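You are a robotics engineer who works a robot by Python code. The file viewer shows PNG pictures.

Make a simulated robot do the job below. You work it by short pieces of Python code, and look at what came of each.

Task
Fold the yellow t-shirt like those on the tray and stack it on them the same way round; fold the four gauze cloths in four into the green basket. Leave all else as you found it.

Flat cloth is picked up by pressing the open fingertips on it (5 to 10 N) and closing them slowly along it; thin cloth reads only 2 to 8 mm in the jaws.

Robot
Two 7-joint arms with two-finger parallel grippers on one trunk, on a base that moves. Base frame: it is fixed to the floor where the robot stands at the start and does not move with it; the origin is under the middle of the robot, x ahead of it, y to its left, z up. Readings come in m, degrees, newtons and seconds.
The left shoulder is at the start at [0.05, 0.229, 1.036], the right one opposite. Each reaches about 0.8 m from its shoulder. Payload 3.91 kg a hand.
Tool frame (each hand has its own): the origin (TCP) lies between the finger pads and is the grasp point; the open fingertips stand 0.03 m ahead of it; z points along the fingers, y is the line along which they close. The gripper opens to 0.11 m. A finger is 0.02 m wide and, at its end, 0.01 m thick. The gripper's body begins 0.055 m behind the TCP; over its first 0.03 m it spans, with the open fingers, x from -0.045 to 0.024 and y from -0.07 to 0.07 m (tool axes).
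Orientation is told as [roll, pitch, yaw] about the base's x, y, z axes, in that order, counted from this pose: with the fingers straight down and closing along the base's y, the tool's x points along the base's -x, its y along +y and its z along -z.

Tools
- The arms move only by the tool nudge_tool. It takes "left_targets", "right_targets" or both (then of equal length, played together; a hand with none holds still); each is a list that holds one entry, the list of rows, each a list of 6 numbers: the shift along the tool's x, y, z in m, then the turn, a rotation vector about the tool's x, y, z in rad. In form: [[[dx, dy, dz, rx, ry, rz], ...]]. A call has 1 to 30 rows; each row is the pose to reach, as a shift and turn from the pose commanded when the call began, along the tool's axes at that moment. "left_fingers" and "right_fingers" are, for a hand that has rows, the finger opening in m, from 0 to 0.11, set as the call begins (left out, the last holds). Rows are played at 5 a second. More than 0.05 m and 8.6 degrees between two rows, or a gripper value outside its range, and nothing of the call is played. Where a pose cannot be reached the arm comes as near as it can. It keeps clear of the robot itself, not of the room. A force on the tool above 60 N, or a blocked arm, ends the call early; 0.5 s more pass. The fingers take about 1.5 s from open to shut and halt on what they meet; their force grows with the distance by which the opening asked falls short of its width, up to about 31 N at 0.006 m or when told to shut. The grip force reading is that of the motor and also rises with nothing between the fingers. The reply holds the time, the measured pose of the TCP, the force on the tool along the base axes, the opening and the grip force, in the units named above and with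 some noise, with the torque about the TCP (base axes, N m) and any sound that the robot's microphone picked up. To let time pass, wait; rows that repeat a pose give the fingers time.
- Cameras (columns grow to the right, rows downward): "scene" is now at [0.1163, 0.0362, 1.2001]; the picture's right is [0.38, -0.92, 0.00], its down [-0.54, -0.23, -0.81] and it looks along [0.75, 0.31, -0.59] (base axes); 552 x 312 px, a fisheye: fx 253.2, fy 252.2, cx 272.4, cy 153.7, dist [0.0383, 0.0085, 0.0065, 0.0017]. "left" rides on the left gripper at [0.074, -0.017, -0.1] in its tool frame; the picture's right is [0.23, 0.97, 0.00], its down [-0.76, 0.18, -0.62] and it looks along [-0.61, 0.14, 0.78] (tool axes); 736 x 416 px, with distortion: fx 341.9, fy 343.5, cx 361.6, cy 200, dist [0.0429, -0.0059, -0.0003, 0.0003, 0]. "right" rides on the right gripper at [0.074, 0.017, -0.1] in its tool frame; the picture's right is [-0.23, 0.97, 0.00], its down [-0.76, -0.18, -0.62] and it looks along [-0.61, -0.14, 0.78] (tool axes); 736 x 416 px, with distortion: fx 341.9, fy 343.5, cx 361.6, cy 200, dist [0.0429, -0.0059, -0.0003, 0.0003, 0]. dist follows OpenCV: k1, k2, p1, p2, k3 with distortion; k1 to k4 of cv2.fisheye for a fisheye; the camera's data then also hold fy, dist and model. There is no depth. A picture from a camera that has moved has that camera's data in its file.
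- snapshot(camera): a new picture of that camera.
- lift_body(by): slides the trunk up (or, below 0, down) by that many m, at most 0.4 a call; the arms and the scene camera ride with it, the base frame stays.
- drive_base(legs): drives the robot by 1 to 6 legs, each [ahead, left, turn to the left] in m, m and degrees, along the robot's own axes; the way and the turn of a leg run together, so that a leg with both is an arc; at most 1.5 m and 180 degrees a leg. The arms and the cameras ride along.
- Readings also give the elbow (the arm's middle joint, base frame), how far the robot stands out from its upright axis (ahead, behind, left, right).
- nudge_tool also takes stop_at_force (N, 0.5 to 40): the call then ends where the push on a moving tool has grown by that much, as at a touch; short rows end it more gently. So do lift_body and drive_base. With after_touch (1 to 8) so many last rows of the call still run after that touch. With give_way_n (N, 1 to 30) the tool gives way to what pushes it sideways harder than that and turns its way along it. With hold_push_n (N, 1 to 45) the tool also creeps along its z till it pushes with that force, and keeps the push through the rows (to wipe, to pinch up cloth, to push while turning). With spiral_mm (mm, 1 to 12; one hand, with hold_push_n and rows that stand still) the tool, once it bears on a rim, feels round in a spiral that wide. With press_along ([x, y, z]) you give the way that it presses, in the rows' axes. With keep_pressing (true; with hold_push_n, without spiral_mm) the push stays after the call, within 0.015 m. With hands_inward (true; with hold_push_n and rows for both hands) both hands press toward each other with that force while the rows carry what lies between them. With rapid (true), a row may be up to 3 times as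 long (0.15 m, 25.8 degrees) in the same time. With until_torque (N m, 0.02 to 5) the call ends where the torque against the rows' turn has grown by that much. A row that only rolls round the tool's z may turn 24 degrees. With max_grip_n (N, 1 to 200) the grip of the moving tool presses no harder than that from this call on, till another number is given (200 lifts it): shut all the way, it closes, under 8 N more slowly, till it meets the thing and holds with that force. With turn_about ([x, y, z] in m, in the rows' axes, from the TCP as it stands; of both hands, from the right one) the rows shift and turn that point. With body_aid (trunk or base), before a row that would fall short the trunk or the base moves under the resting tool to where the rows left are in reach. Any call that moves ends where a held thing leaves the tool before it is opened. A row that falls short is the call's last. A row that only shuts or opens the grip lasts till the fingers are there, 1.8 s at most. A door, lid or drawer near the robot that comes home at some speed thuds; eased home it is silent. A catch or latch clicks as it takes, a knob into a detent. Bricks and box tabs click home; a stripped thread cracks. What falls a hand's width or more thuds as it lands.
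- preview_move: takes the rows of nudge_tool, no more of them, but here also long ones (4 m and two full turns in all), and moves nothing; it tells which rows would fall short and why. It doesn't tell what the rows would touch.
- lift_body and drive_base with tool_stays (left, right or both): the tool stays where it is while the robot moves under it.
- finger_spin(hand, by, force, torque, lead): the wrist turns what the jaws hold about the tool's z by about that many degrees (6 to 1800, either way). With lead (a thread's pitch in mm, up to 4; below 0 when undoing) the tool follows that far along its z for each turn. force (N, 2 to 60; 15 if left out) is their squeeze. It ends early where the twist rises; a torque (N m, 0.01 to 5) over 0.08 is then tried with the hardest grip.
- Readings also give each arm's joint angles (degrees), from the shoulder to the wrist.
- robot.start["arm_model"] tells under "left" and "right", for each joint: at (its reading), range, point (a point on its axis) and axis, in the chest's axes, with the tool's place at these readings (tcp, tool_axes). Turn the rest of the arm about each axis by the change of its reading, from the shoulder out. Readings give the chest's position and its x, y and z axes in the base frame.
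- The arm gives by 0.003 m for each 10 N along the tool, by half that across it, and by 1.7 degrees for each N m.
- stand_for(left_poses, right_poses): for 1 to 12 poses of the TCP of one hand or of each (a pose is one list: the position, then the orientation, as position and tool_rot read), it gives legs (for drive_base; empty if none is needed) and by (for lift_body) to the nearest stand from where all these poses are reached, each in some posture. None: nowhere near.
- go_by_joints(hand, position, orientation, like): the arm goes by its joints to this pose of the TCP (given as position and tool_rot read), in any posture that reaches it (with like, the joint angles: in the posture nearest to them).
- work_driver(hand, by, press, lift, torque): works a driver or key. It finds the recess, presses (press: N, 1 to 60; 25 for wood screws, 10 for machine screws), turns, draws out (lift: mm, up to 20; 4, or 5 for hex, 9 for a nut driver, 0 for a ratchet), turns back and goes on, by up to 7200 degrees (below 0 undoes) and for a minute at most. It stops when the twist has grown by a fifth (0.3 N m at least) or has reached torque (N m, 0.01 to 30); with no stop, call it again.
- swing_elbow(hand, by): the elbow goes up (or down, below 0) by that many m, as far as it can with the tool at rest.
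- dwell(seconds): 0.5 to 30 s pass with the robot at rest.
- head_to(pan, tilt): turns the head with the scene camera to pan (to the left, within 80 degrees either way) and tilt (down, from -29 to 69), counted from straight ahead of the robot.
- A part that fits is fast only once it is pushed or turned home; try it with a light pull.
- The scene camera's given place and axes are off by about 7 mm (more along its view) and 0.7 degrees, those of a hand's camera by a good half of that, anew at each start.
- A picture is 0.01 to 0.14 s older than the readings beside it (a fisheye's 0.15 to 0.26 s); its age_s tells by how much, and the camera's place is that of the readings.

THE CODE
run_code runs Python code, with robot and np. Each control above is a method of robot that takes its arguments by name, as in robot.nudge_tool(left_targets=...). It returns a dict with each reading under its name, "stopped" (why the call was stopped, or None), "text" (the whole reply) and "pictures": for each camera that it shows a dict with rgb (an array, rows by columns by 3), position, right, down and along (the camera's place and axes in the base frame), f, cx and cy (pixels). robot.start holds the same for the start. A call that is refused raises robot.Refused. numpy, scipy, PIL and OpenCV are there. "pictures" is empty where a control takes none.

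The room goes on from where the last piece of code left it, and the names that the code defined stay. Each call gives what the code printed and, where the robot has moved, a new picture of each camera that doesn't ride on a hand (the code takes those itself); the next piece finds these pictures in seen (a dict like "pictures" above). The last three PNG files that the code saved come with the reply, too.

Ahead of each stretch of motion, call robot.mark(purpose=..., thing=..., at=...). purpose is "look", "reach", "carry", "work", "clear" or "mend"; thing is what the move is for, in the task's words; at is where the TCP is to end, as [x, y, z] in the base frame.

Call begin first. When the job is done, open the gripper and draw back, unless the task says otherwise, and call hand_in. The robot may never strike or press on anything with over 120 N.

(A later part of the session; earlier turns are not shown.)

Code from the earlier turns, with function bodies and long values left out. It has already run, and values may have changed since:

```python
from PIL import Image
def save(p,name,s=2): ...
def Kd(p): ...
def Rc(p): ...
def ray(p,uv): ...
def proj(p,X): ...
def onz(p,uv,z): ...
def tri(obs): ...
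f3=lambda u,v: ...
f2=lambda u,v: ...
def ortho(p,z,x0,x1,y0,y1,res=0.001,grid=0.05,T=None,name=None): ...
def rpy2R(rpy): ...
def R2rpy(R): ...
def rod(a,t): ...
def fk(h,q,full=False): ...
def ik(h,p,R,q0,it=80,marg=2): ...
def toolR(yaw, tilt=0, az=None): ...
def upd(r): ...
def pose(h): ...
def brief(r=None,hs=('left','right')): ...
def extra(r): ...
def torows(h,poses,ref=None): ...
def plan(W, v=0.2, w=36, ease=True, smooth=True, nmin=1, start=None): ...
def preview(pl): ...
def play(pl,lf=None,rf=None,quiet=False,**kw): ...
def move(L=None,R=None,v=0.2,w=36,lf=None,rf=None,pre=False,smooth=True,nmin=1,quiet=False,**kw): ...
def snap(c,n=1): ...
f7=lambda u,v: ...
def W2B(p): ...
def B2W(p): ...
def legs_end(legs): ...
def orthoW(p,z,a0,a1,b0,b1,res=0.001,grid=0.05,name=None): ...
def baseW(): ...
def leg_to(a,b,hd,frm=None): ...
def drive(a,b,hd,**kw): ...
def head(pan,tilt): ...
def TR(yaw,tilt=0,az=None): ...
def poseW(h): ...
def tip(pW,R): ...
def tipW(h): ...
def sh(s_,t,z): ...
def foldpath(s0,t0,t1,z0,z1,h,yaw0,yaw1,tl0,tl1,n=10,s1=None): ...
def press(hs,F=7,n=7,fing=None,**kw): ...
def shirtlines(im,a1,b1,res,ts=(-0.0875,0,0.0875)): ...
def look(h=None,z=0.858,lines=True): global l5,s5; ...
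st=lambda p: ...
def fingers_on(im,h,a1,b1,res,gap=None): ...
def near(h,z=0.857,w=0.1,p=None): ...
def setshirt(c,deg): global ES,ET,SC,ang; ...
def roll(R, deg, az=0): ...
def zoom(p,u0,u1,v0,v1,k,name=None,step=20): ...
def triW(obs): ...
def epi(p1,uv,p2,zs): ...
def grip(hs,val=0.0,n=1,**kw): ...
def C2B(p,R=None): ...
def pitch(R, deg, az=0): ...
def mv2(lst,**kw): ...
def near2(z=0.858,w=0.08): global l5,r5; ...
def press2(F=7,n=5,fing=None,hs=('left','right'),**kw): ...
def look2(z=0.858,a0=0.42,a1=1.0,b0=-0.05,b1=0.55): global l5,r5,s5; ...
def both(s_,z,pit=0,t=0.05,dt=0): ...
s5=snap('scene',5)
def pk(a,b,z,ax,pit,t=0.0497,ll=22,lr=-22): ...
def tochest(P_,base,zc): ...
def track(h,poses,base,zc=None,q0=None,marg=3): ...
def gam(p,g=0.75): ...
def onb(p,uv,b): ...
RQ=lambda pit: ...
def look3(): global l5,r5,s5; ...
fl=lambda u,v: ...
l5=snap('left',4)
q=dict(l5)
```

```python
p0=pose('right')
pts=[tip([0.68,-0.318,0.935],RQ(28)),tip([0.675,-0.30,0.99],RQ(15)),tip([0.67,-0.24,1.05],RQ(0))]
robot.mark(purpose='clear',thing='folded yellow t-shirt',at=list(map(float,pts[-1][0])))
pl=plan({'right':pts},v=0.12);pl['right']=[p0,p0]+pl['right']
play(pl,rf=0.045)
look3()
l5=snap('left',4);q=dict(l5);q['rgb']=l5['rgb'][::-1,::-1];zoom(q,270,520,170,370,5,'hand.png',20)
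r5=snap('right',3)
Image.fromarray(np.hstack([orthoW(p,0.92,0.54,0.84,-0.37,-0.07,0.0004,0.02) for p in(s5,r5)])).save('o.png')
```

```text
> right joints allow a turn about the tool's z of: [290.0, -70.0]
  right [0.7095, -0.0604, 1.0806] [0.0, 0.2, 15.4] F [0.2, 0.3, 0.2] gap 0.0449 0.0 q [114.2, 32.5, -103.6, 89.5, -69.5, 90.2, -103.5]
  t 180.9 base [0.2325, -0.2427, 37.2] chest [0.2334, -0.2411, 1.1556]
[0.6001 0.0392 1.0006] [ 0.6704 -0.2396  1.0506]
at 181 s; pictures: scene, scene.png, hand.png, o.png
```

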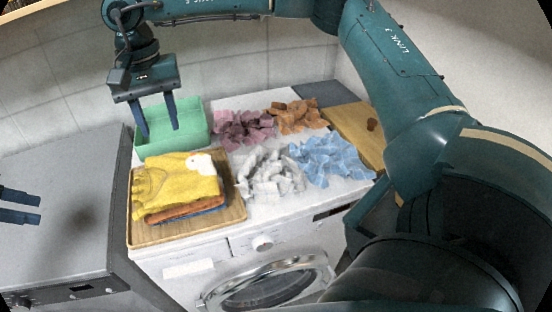

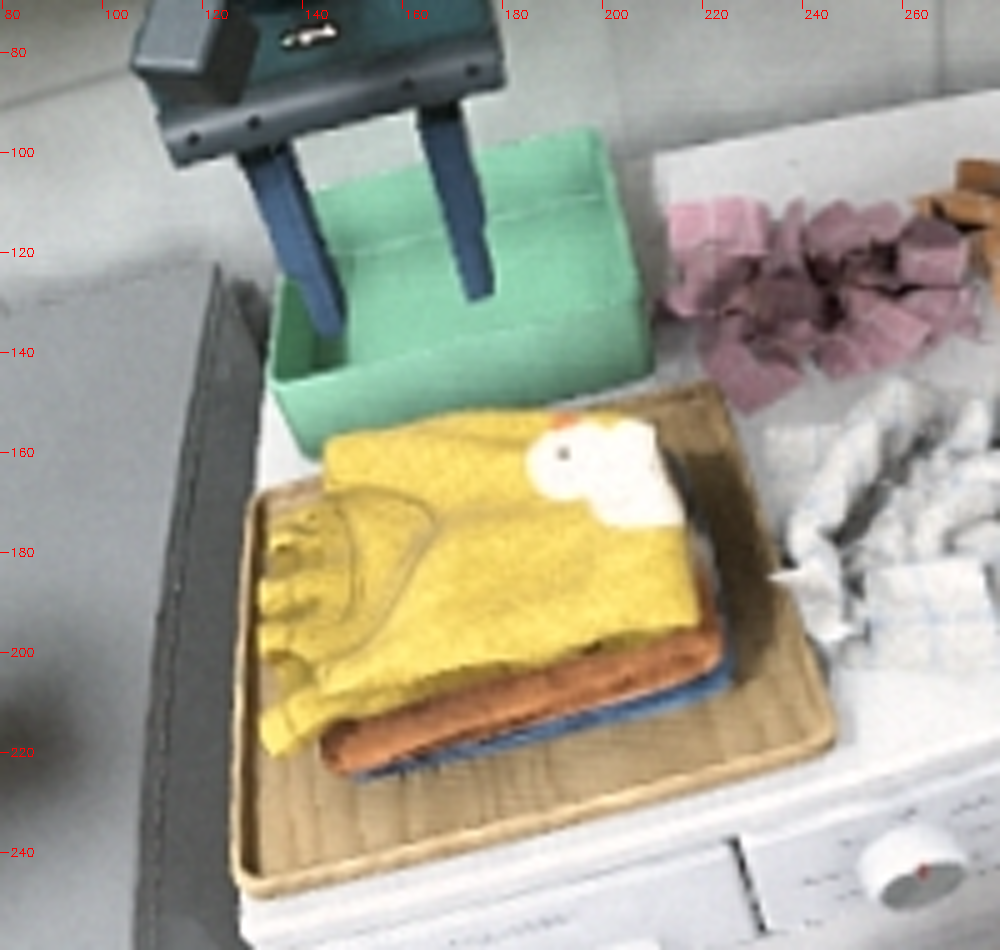

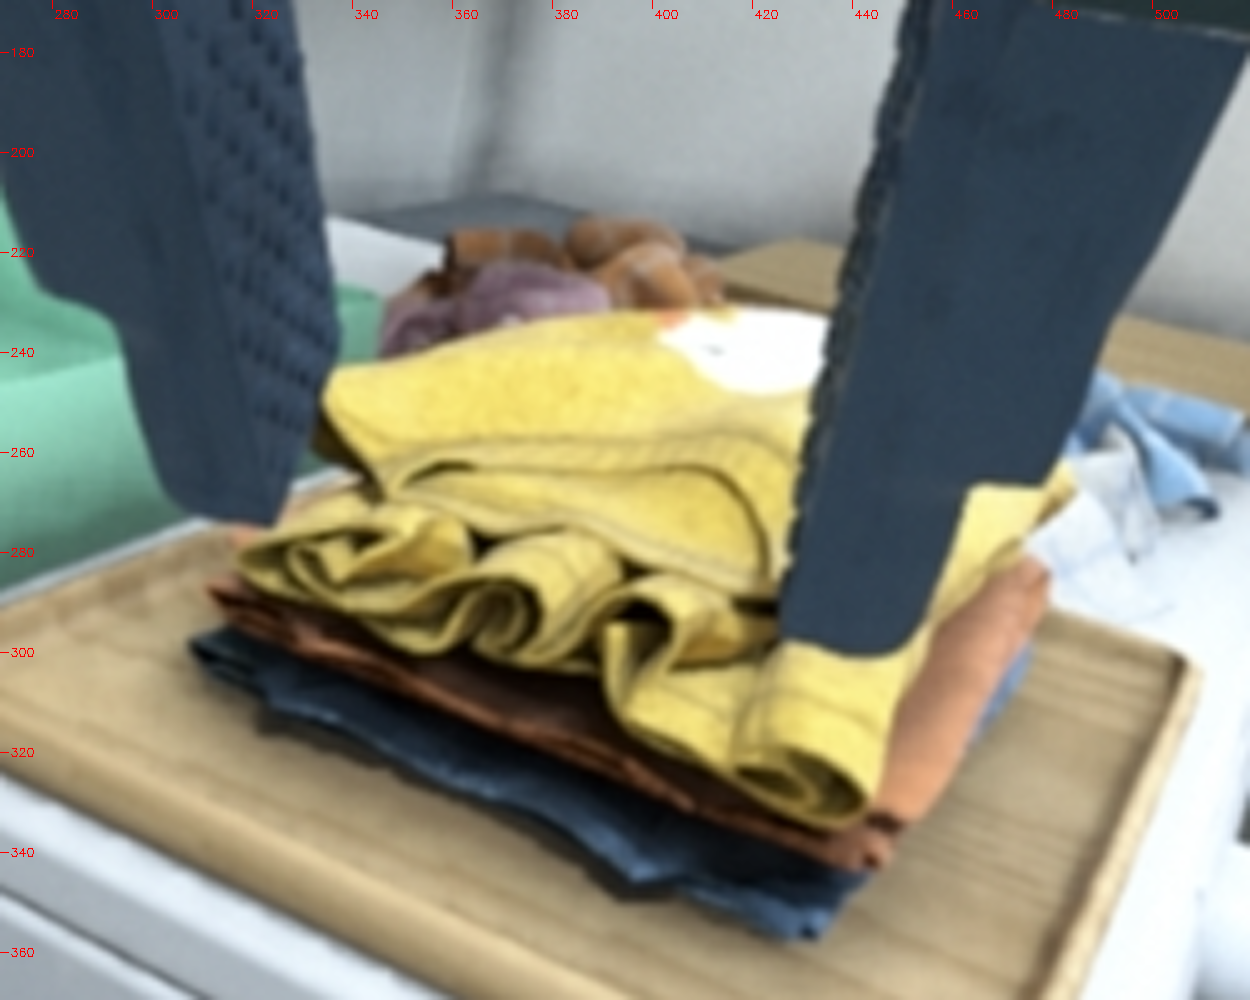

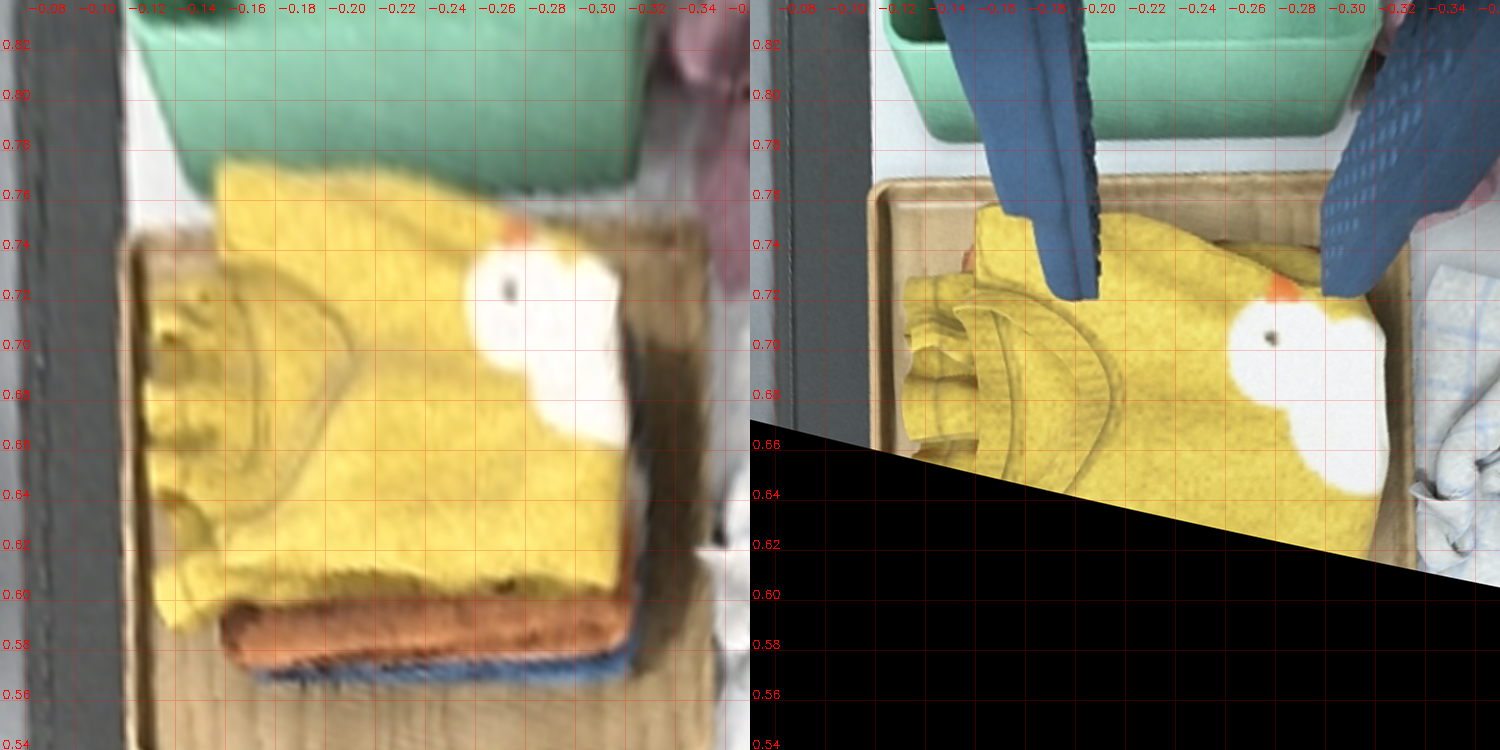

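```python
zoom(r5,130,480,0,170,4.5,'hand2.png',20)
def px(p,W): return proj(p,W2B(W))[0]
eye_r=px(r5,[0.705,-0.278,0.92])
print('eye',triW([(l5,fl(413,240)),(r5,eye_r),(s5,(192,160))]))
print('far shoulder',triW([(l5,fl(335,246)),(r5,px(r5,[0.757,-0.162,0.92])),(s5,(145,157))]))
print('far collar tip',triW([(l5,fl(347,268)),(r5,px(r5,[0.716,-0.151,0.92]))]))
print('neck bottom',triW([(r5,px(r5,[0.682,-0.217,0.92])),(s5,(167,173))]))
print('hem line',onb(l5,[fl(317,282),fl(340,290),fl(356,299),fl(368,283),fl(380,302),fl(396,287),fl(395,312),fl(415,322),fl(436,334),fl(443,326)],-0.131))
```

```text
eye (array([ 0.7016, -0.2745,  0.9379]), [0.0025, 0.0037, 0.0019])
far shoulder (array([ 0.7549, -0.1632,  0.9328]), [0.0026, 0.005, 0.0029])
far collar tip (array([ 0.7226, -0.1479,  0.9164]), [0.0048, 0.0048])
neck bottom (array([ 0.6741, -0.2181,  0.9445]), [0.0005, 0.0005])
hem line [[ 0.7536 -0.131   0.8972]
 [ 0.7219 -0.131   0.8984]
 [ 0.7006 -0.131   0.8956]
 [ 0.6895 -0.131   0.9172]
 [ 0.6725 -0.131   0.9024]
 [ 0.6581 -0.131   0.9234]
 [ 0.6546 -0.131   0.8984]
 [ 0.6326 -0.131   0.8965]
 [ 0.6107 -0.131   0.8932]
 [ 0.6058 -0.131   0.9033]]
at 181 s; pictures: hand2.png
```

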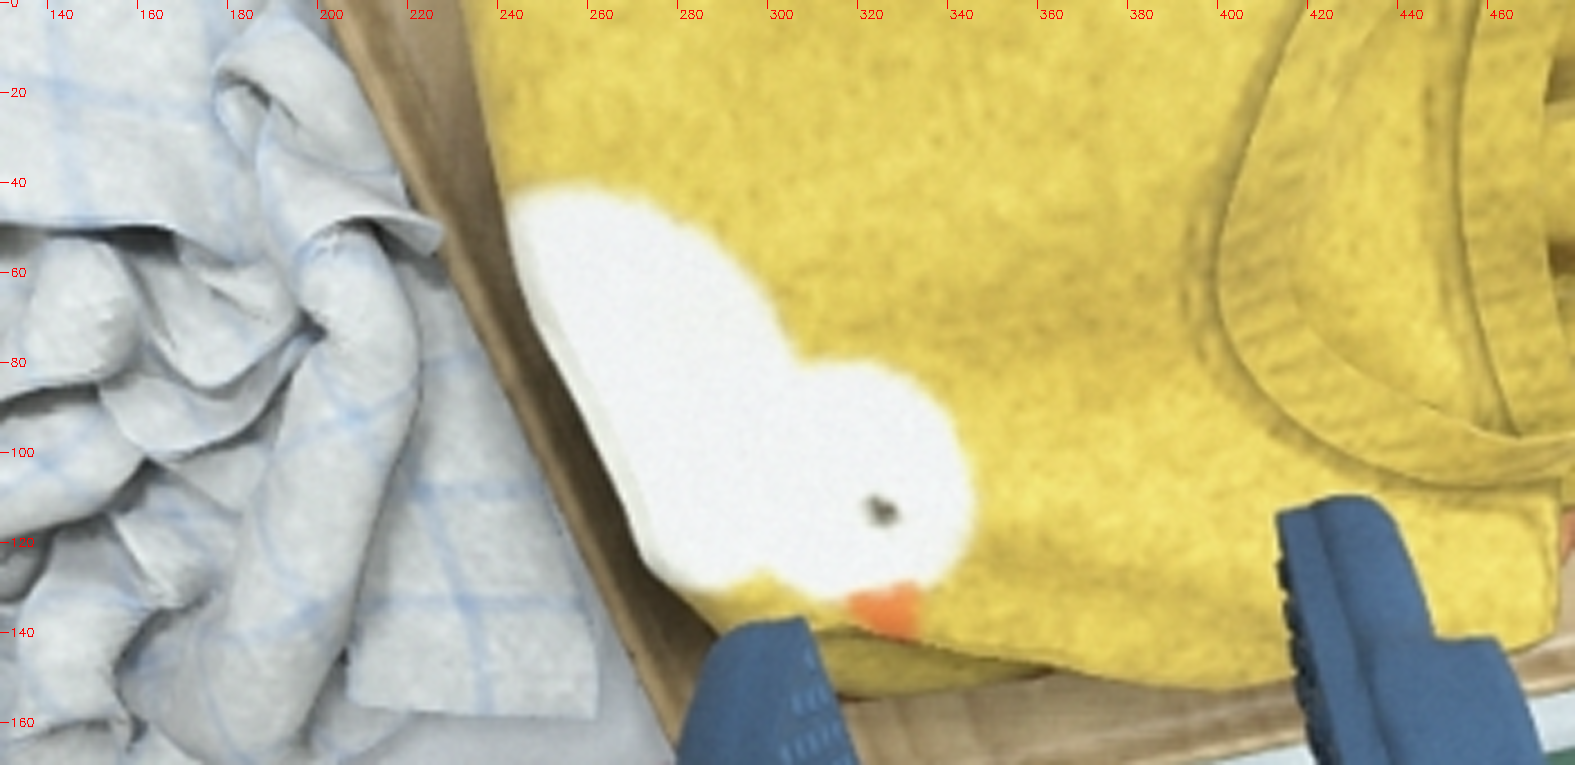

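```python
Rg=TR(-89,28);g=np.array([0.667,-0.155,0.935])
robot.mark(purpose='work',thing='folded yellow t-shirt, smooth the hem',at=list(map(float,tip(g-[0,0,0.03],Rg)[0])))
move(L=[tip([0.655,-0.11,0.975],TR(-84,32)),tip(g,Rg)],v=0.15,lf=0.05)
l5=snap('left',3);r5=snap('right',2);save(l5['rgb'][::-1,::-1],'hand.png',2)
Image.fromarray(np.hstack([fingers_on(orthoW(p,0.905,0.57,0.79,-0.26,-0.06,0.0003,0.02),'left',0.79,-0.06,0.0003) for p in(l5,r5)])).save('o.png')
```

```text
> left joints allow a turn about the tool's z of: [110.0, -250.0]
  left [0.6811, 0.0342, 0.9617] [0.1, -27.7, -74.2] F [-0.6, 0.0, 0.3] gap 0.0502 0.0 q [84.6, 8.9, -85.5, 62.0, 107.6, -76.5, -61.3]
  t 183.2 base [0.2325, -0.2426, 37.2] chest [0.2334, -0.241, 1.1555]
at 183 s; pictures: scene, hand.png, o.png
```

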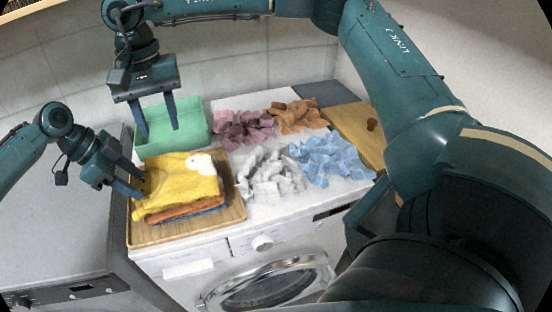

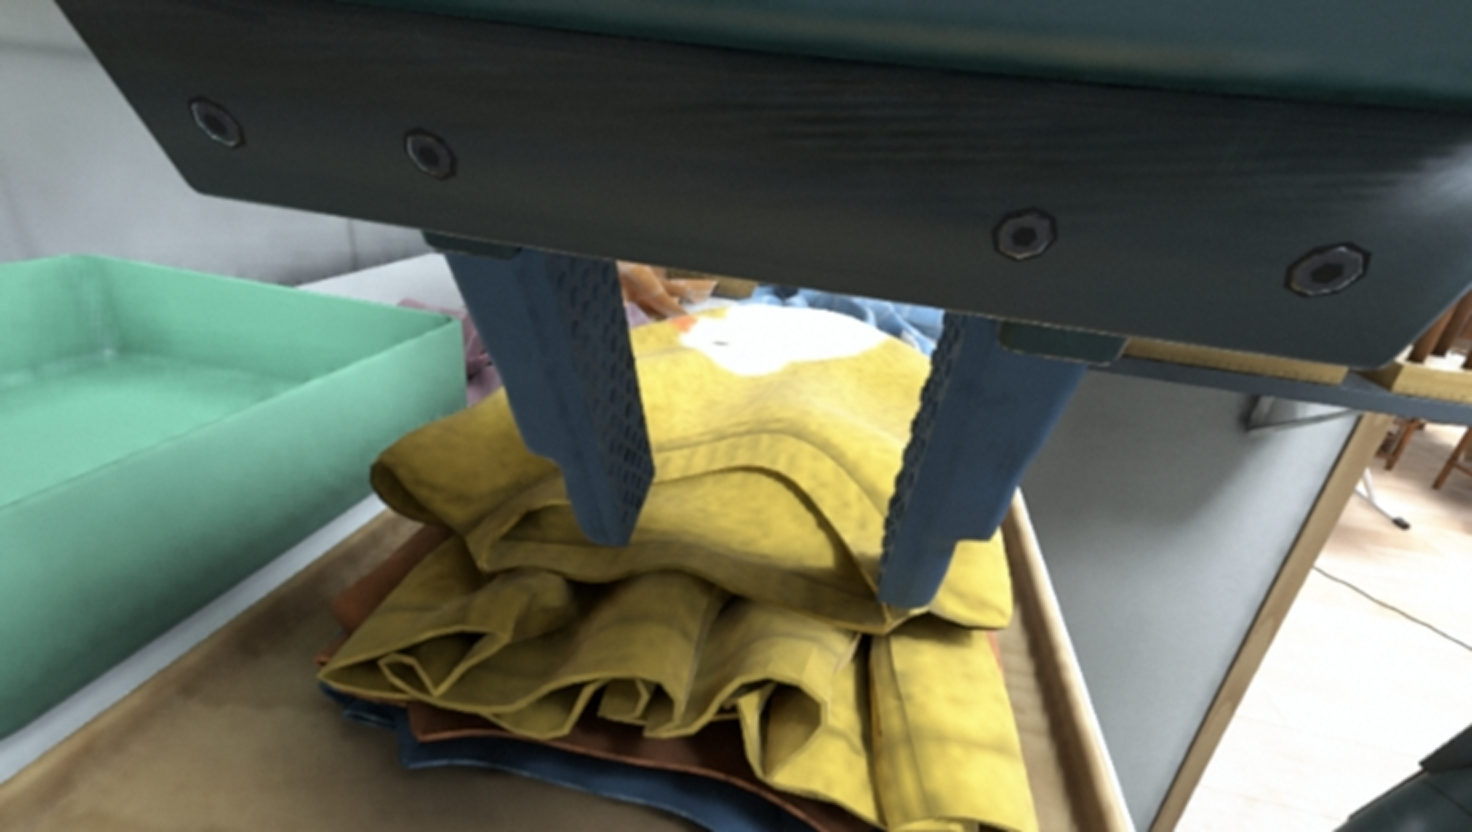

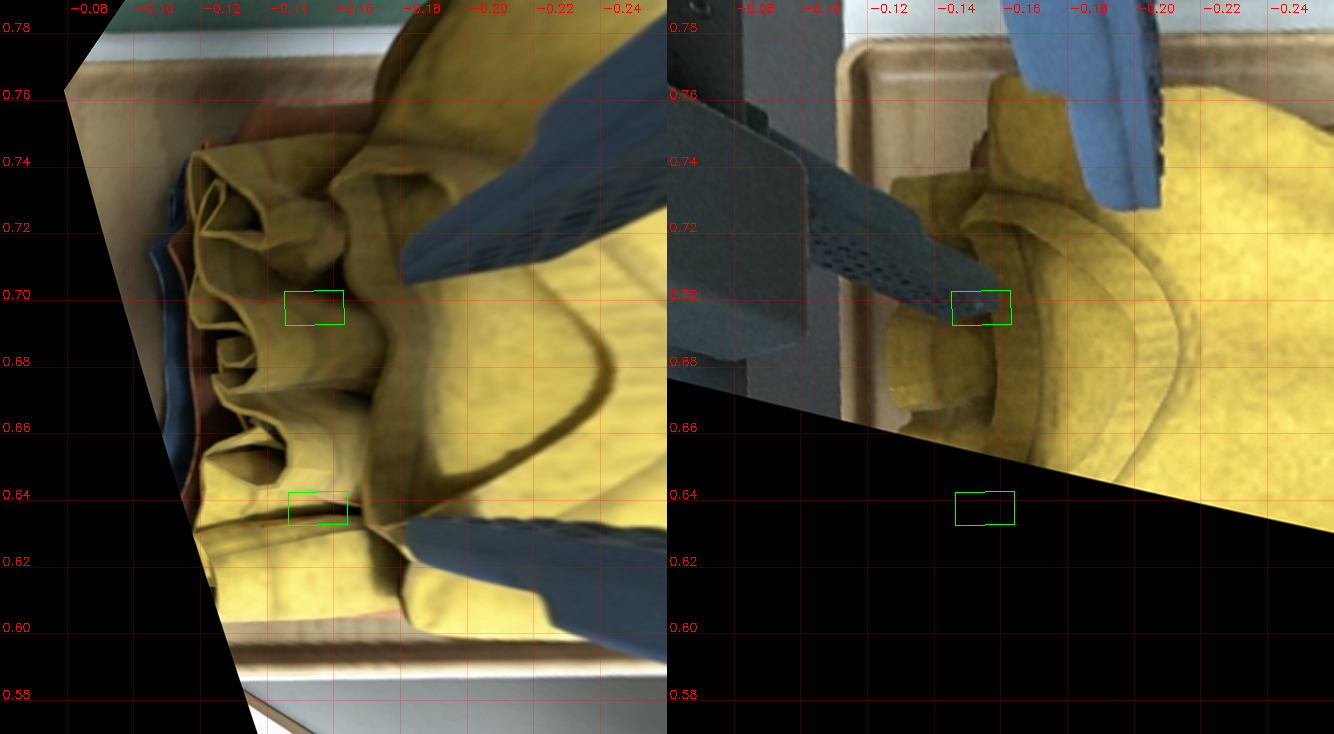

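```python
move(L=[tip([0.674,-0.151,0.911],Rg)],v=0.05,quiet=True)
press('left',3,5)
t=tipW('left')
if t[2]>0.893:
    d=pose('left')[1].T@np.array([0,0,-1.])
    poses=[tip(t+[0.0012*k,0,-0.001],Rg) for k in range(1,6)]
    r=upd(robot.nudge_tool(left_targets=[torows('left',poses)],left_fingers=0.095,hold_push_n=3,press_along=list(map(float,d))));extra(r);brief(r,['left'])
l5=snap('left',3);r5=snap('right',2);save(l5['rgb'][::-1,::-1],'hand.png',2);save(r5,'hand2.png',1.5)
```

```text
> left joints allow a turn about the tool's z of: [100.0, -250.0]
  > left_mean force: [-0.34, 0.01, 0.7]
  > right_mean force: [0.03, 0.36, 0.18]
  > left joints allow a turn about the tool's z of: [100.0, -250.0]
  left tip [ 0.6734 -0.1508  0.907 ] F [-0.3, 0.0, 1.2] gap 0.0502 0.0 t 185.5
  > left joints allow a turn about the tool's z of: [100.0, -250.0]
  left [0.6915, 0.0414, 0.931] [-0.2, -28.2, -74.3] F [-0.8, -0.1, 0.8] gap 0.0945 0.1 q [81.5, 6.2, -85.4, 55.2, 106.7, -76.1, -66.5]
  t 186.9 base [0.2325, -0.2426, 37.2] chest [0.2333, -0.2411, 1.1556]
at 187 s; pictures: scene, hand.png, hand2.png
```

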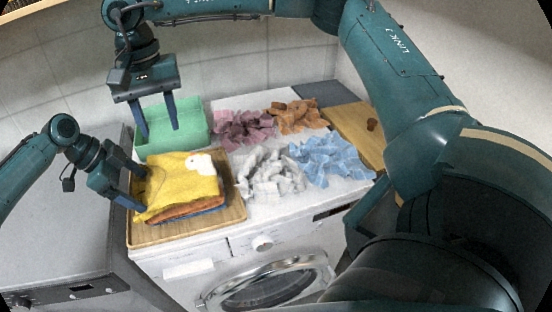

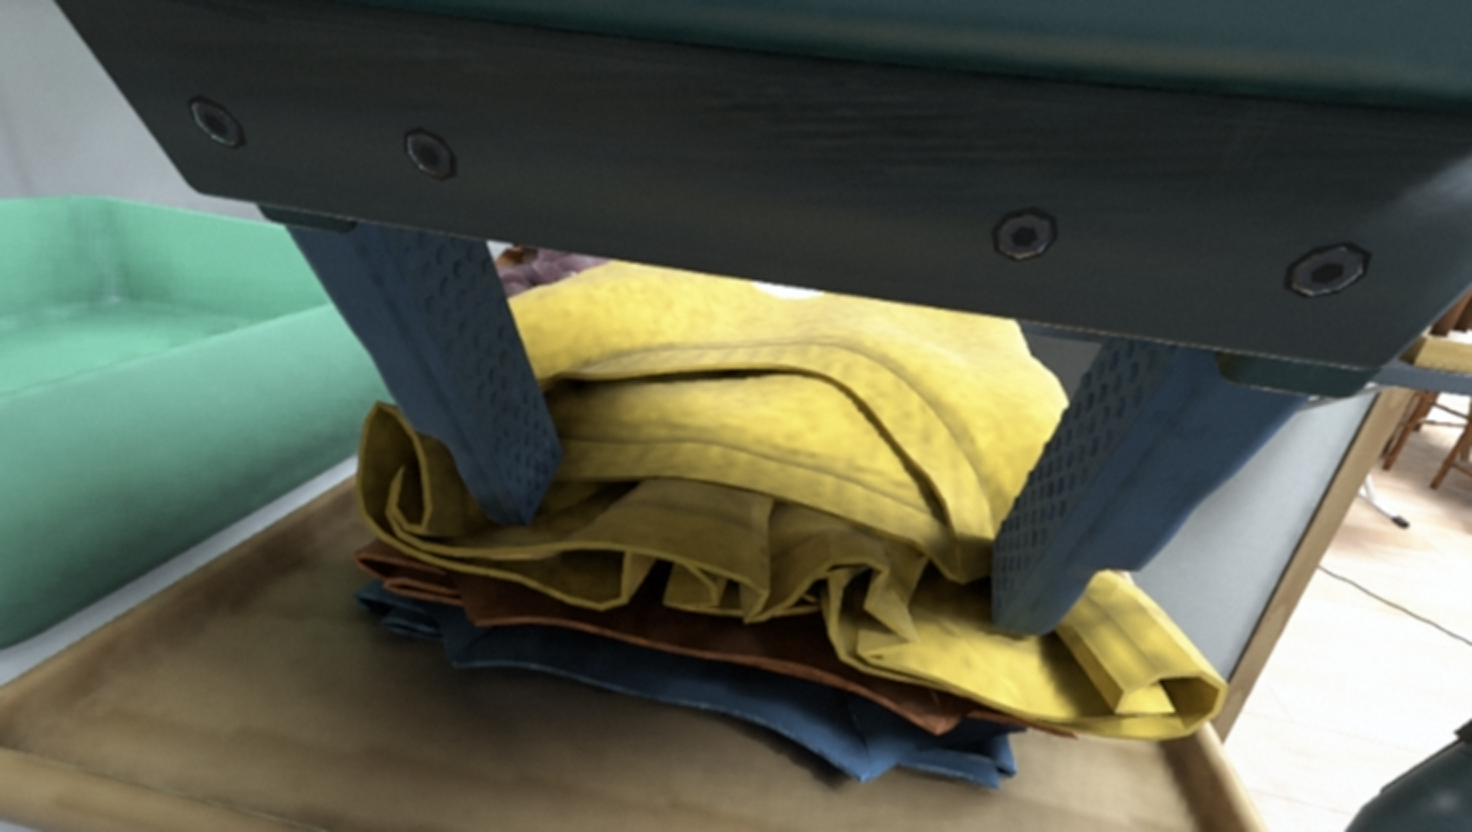

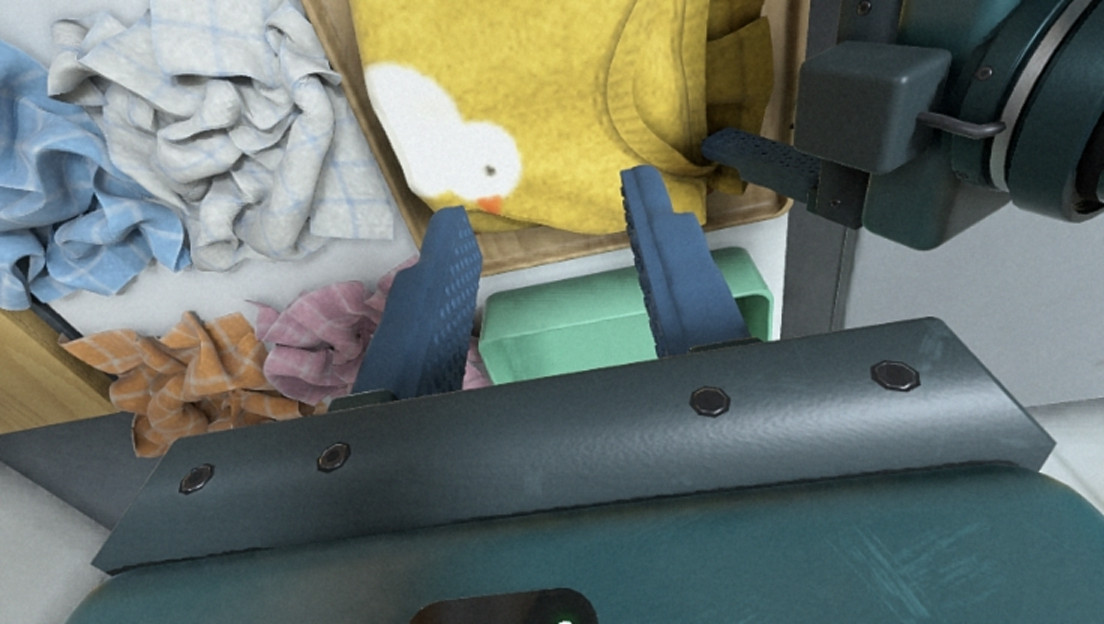

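```python
import inspect
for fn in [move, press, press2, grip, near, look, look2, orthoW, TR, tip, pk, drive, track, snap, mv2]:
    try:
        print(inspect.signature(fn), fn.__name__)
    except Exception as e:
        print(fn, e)
brief()
print(tipW('left'), tipW('right'), baseW())
pl=snap('left'); pr=snap('right'); ps=snap('scene')
from PIL import Image
Image.fromarray(np.ascontiguousarray(pl['rgb'][::-1,::-1])).save('l.png')
Image.fromarray(np.ascontiguousarray(pr['rgb'][::-1,::-1])).save('r.png')
Image.fromarray(ps['rgb']).resize((1104,624),Image.LANCZOS).save('s.png')
```

```text
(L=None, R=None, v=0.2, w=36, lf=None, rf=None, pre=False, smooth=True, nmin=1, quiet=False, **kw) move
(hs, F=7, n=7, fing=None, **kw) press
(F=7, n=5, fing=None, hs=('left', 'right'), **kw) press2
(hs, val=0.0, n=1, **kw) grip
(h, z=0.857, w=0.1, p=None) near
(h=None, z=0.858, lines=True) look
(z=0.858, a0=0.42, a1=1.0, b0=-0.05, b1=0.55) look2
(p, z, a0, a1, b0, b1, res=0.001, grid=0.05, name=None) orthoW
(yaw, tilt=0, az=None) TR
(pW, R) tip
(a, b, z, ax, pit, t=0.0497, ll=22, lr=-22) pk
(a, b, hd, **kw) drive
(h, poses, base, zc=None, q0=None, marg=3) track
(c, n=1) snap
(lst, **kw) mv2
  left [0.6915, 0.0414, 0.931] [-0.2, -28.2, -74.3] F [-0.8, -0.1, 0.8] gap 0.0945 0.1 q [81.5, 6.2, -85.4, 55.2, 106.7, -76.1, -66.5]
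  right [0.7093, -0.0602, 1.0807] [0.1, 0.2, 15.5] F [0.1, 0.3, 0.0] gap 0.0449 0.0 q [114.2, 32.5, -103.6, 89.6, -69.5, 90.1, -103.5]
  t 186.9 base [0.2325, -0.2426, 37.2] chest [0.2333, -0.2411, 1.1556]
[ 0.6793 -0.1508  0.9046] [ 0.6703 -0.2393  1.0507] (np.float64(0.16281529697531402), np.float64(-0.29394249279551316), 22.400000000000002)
at 187 s; pictures: l.png, r.png, s.png
```

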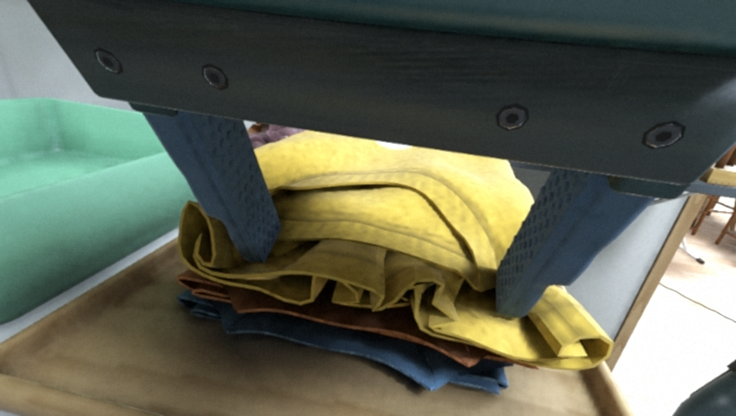

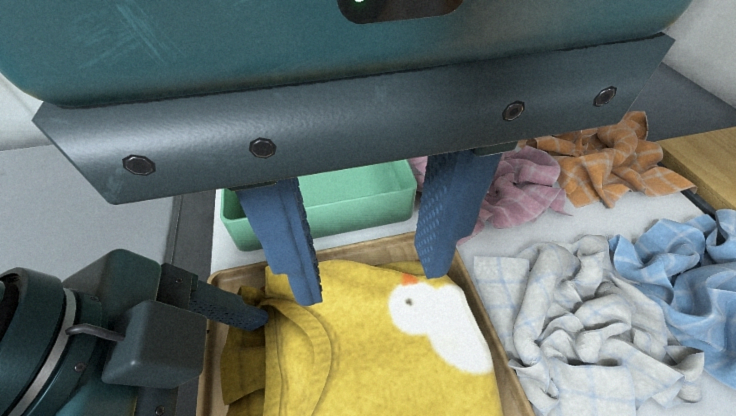

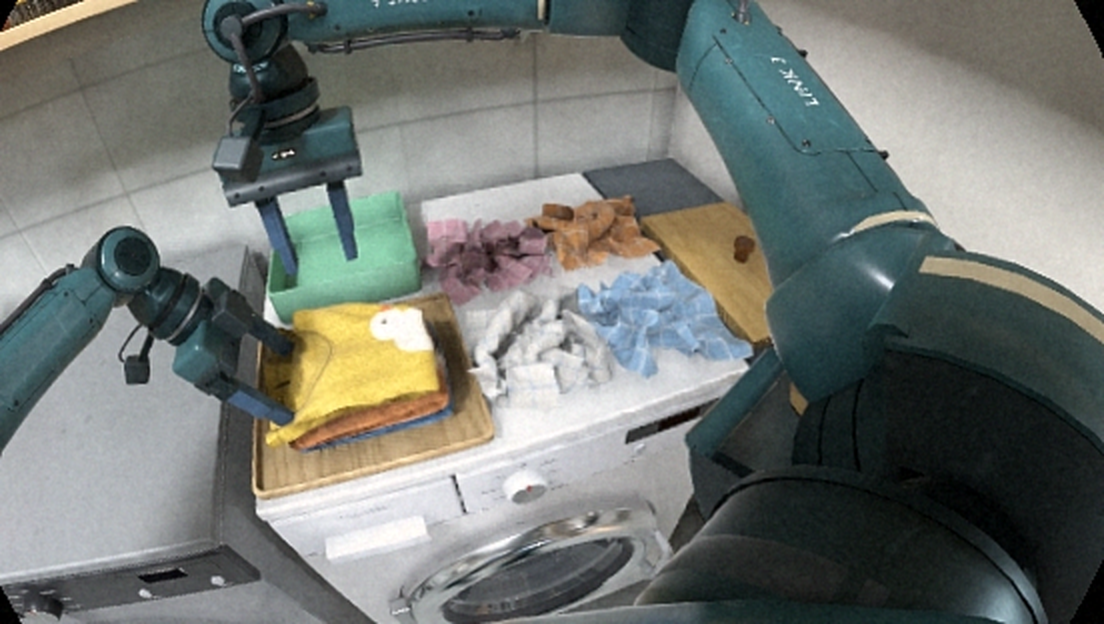

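```python
tgt=np.array([0.675,-0.06,1.0])
robot.mark(purpose='clear',thing='yellow t-shirt',at=list(W2B(tgt)))
R0=TR(-89,28)
move(L=[tip([0.679,-0.140,0.935],R0),tip(tgt,TR(-89,20))],v=0.12,lf=0.085)
pl=snap('left'); pr=snap('right'); ps=snap('scene')
Image.fromarray(np.ascontiguousarray(pl['rgb'][::-1,::-1])).resize((1104,624),Image.LANCZOS).save('l.png')
Image.fromarray(np.ascontiguousarray(pr['rgb'][::-1,::-1])).resize((1104,624),Image.LANCZOS).save('r.png')
zoom(ps,100,400,80,270,4,'s.png')
```

```text
> left joints allow a turn about the tool's z of: [110.0, -240.0]
  left [0.657, 0.0515, 1.0551] [-8.4, -25.2, -70.7] F [-0.4, 0.0, 0.0] gap 0.0847 0.0 q [93.3, 8.6, -81.0, 58.3, 113.7, -93.2, -57.3]
  t 191.9 base [0.2325, -0.2426, 37.2] chest [0.2335, -0.2411, 1.154]
at 192 s; pictures: scene, l.png, r.png, s.png
```

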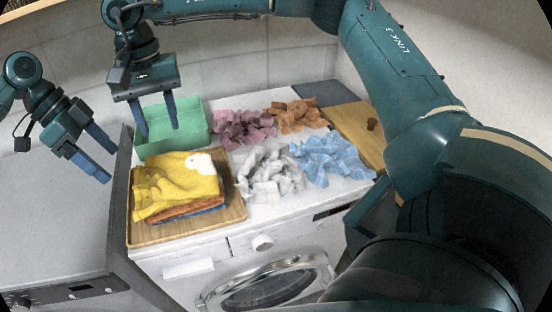

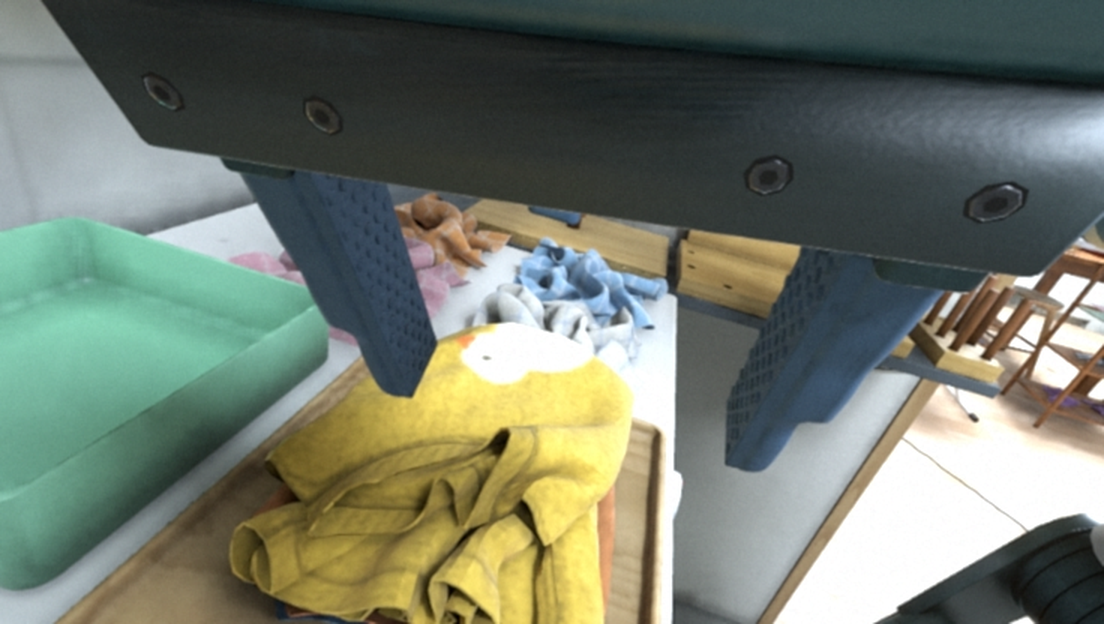

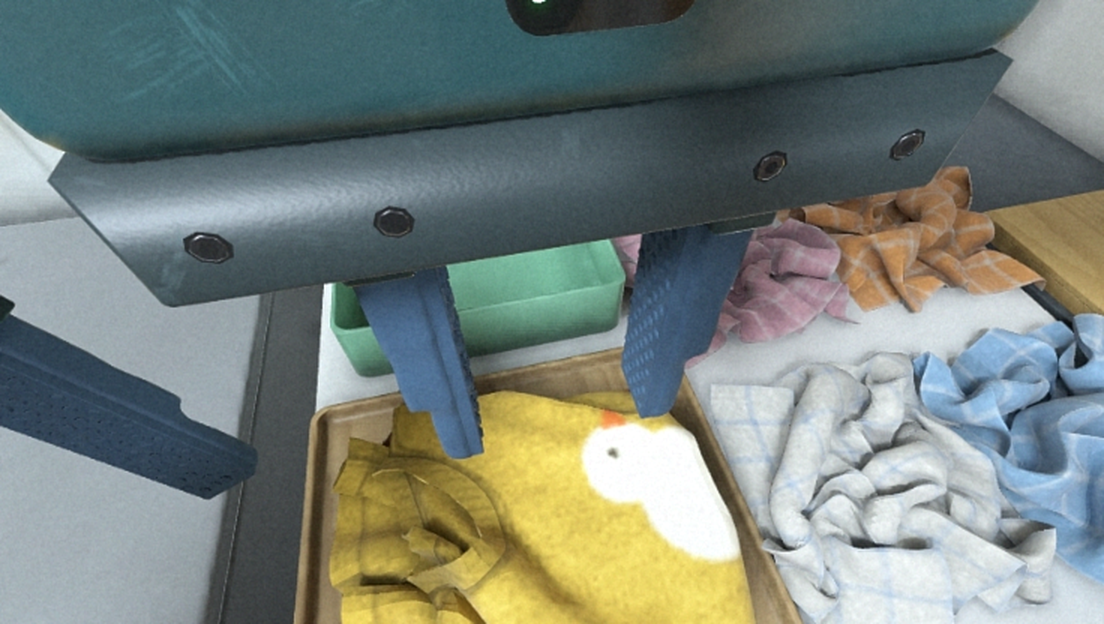

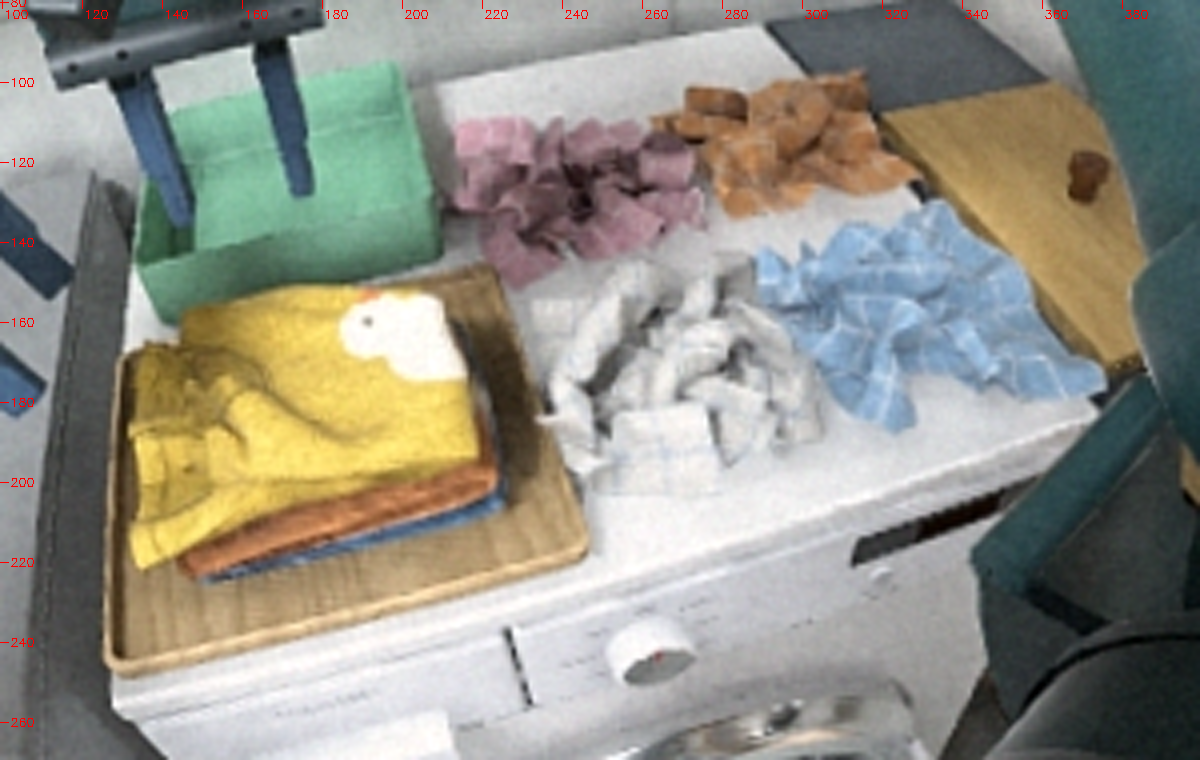

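```python
ps=snap('scene',4); pr=snap('right',3); pl=snap('left',3)
orthoW(ps,0.915,0.52,0.88,-0.40,-0.04,res=0.0005,name='o1.png')
orthoW(pr,0.915,0.52,0.88,-0.40,-0.04,res=0.0005,name='o2.png')
orthoW(pl,0.915,0.52,0.88,-0.40,-0.04,res=0.0005,name='o3.png')
```

```text
at 192 s; pictures: o1.png, o2.png, o3.png
```

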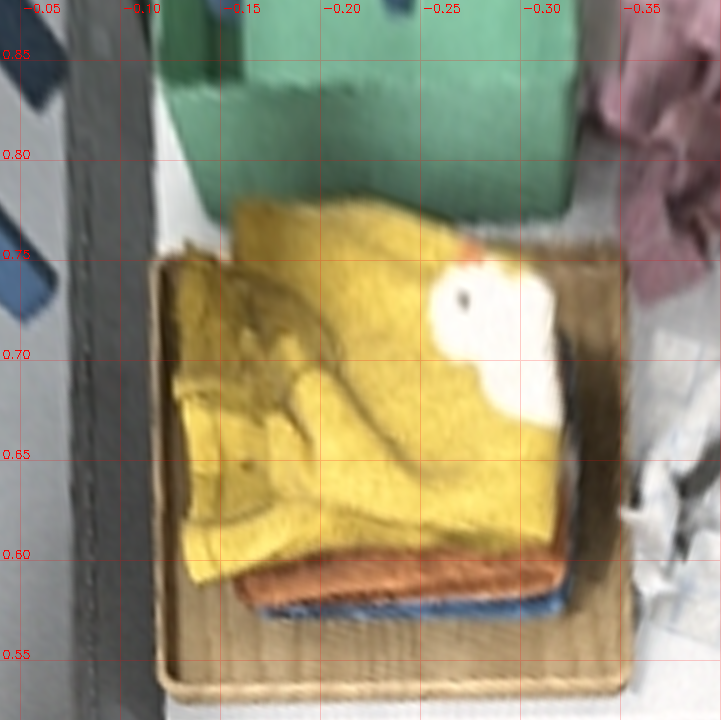

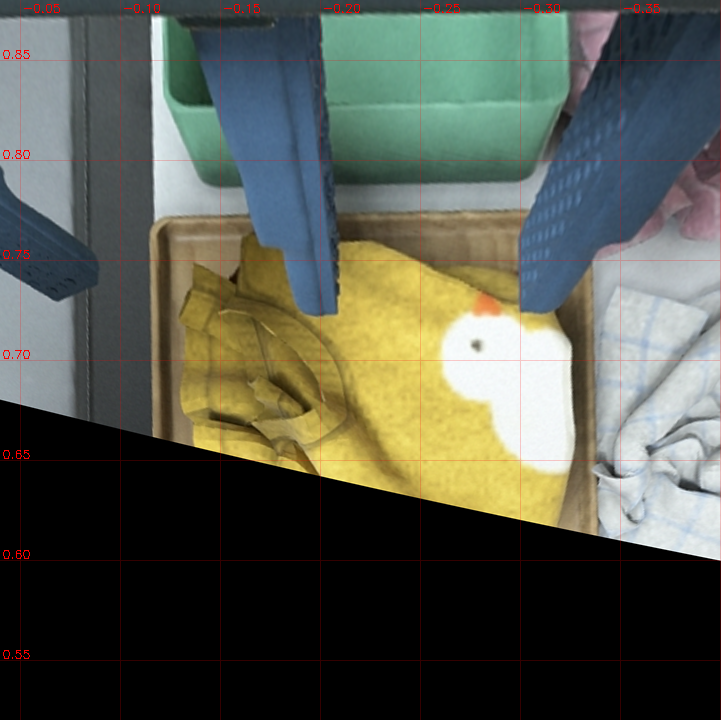

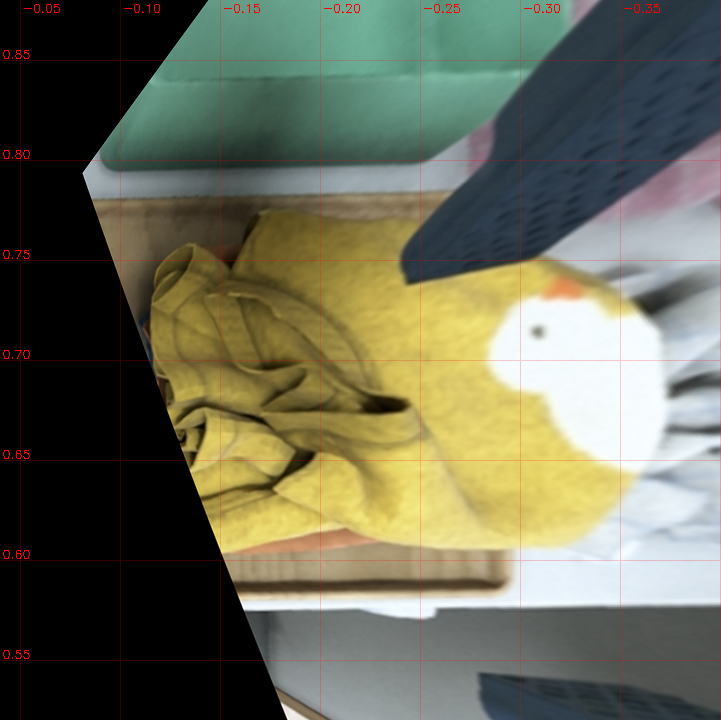

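```python
def rz(p,u0,u1,v0,v1,k,name,g=0.8):
    im=np.ascontiguousarray(p['rgb'][::-1,::-1]).astype(float)/255
    im=(im**g*255).astype(np.uint8)
    im=Image.fromarray(im[v0:v1,u0:u1]).resize(((u1-u0)*k,(v1-v0)*k),Image.LANCZOS)
    from PIL import ImageDraw
    d=ImageDraw.Draw(im)
    for u in range((u0//20+1)*20,u1,20):
        d.line([((u-u0+.5)*k,0),((u-u0+.5)*k,8)],fill=(255,0,0)); d.text(((u-u0)*k,9),str(u),fill=(255,0,0))
    for v in range((v0//20+1)*20,v1,20):
        d.line([(0,(v-v0+.5)*k),(8,(v-v0+.5)*k)],fill=(255,0,0)); d.text((9,(v-v0)*k),str(v),fill=(255,0,0))
    im.save(name)
rz(pl,140,440,200,416,4,'l.png')
rz(pr,200,520,240,416,4,'r.png')
zoom(ps,125,235,135,230,9,'s.png')
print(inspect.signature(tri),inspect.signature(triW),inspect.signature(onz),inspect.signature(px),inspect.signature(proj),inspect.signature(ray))
```

```text
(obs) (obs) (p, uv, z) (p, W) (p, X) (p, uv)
at 192 s; pictures: l.png, r.png, s.png
```

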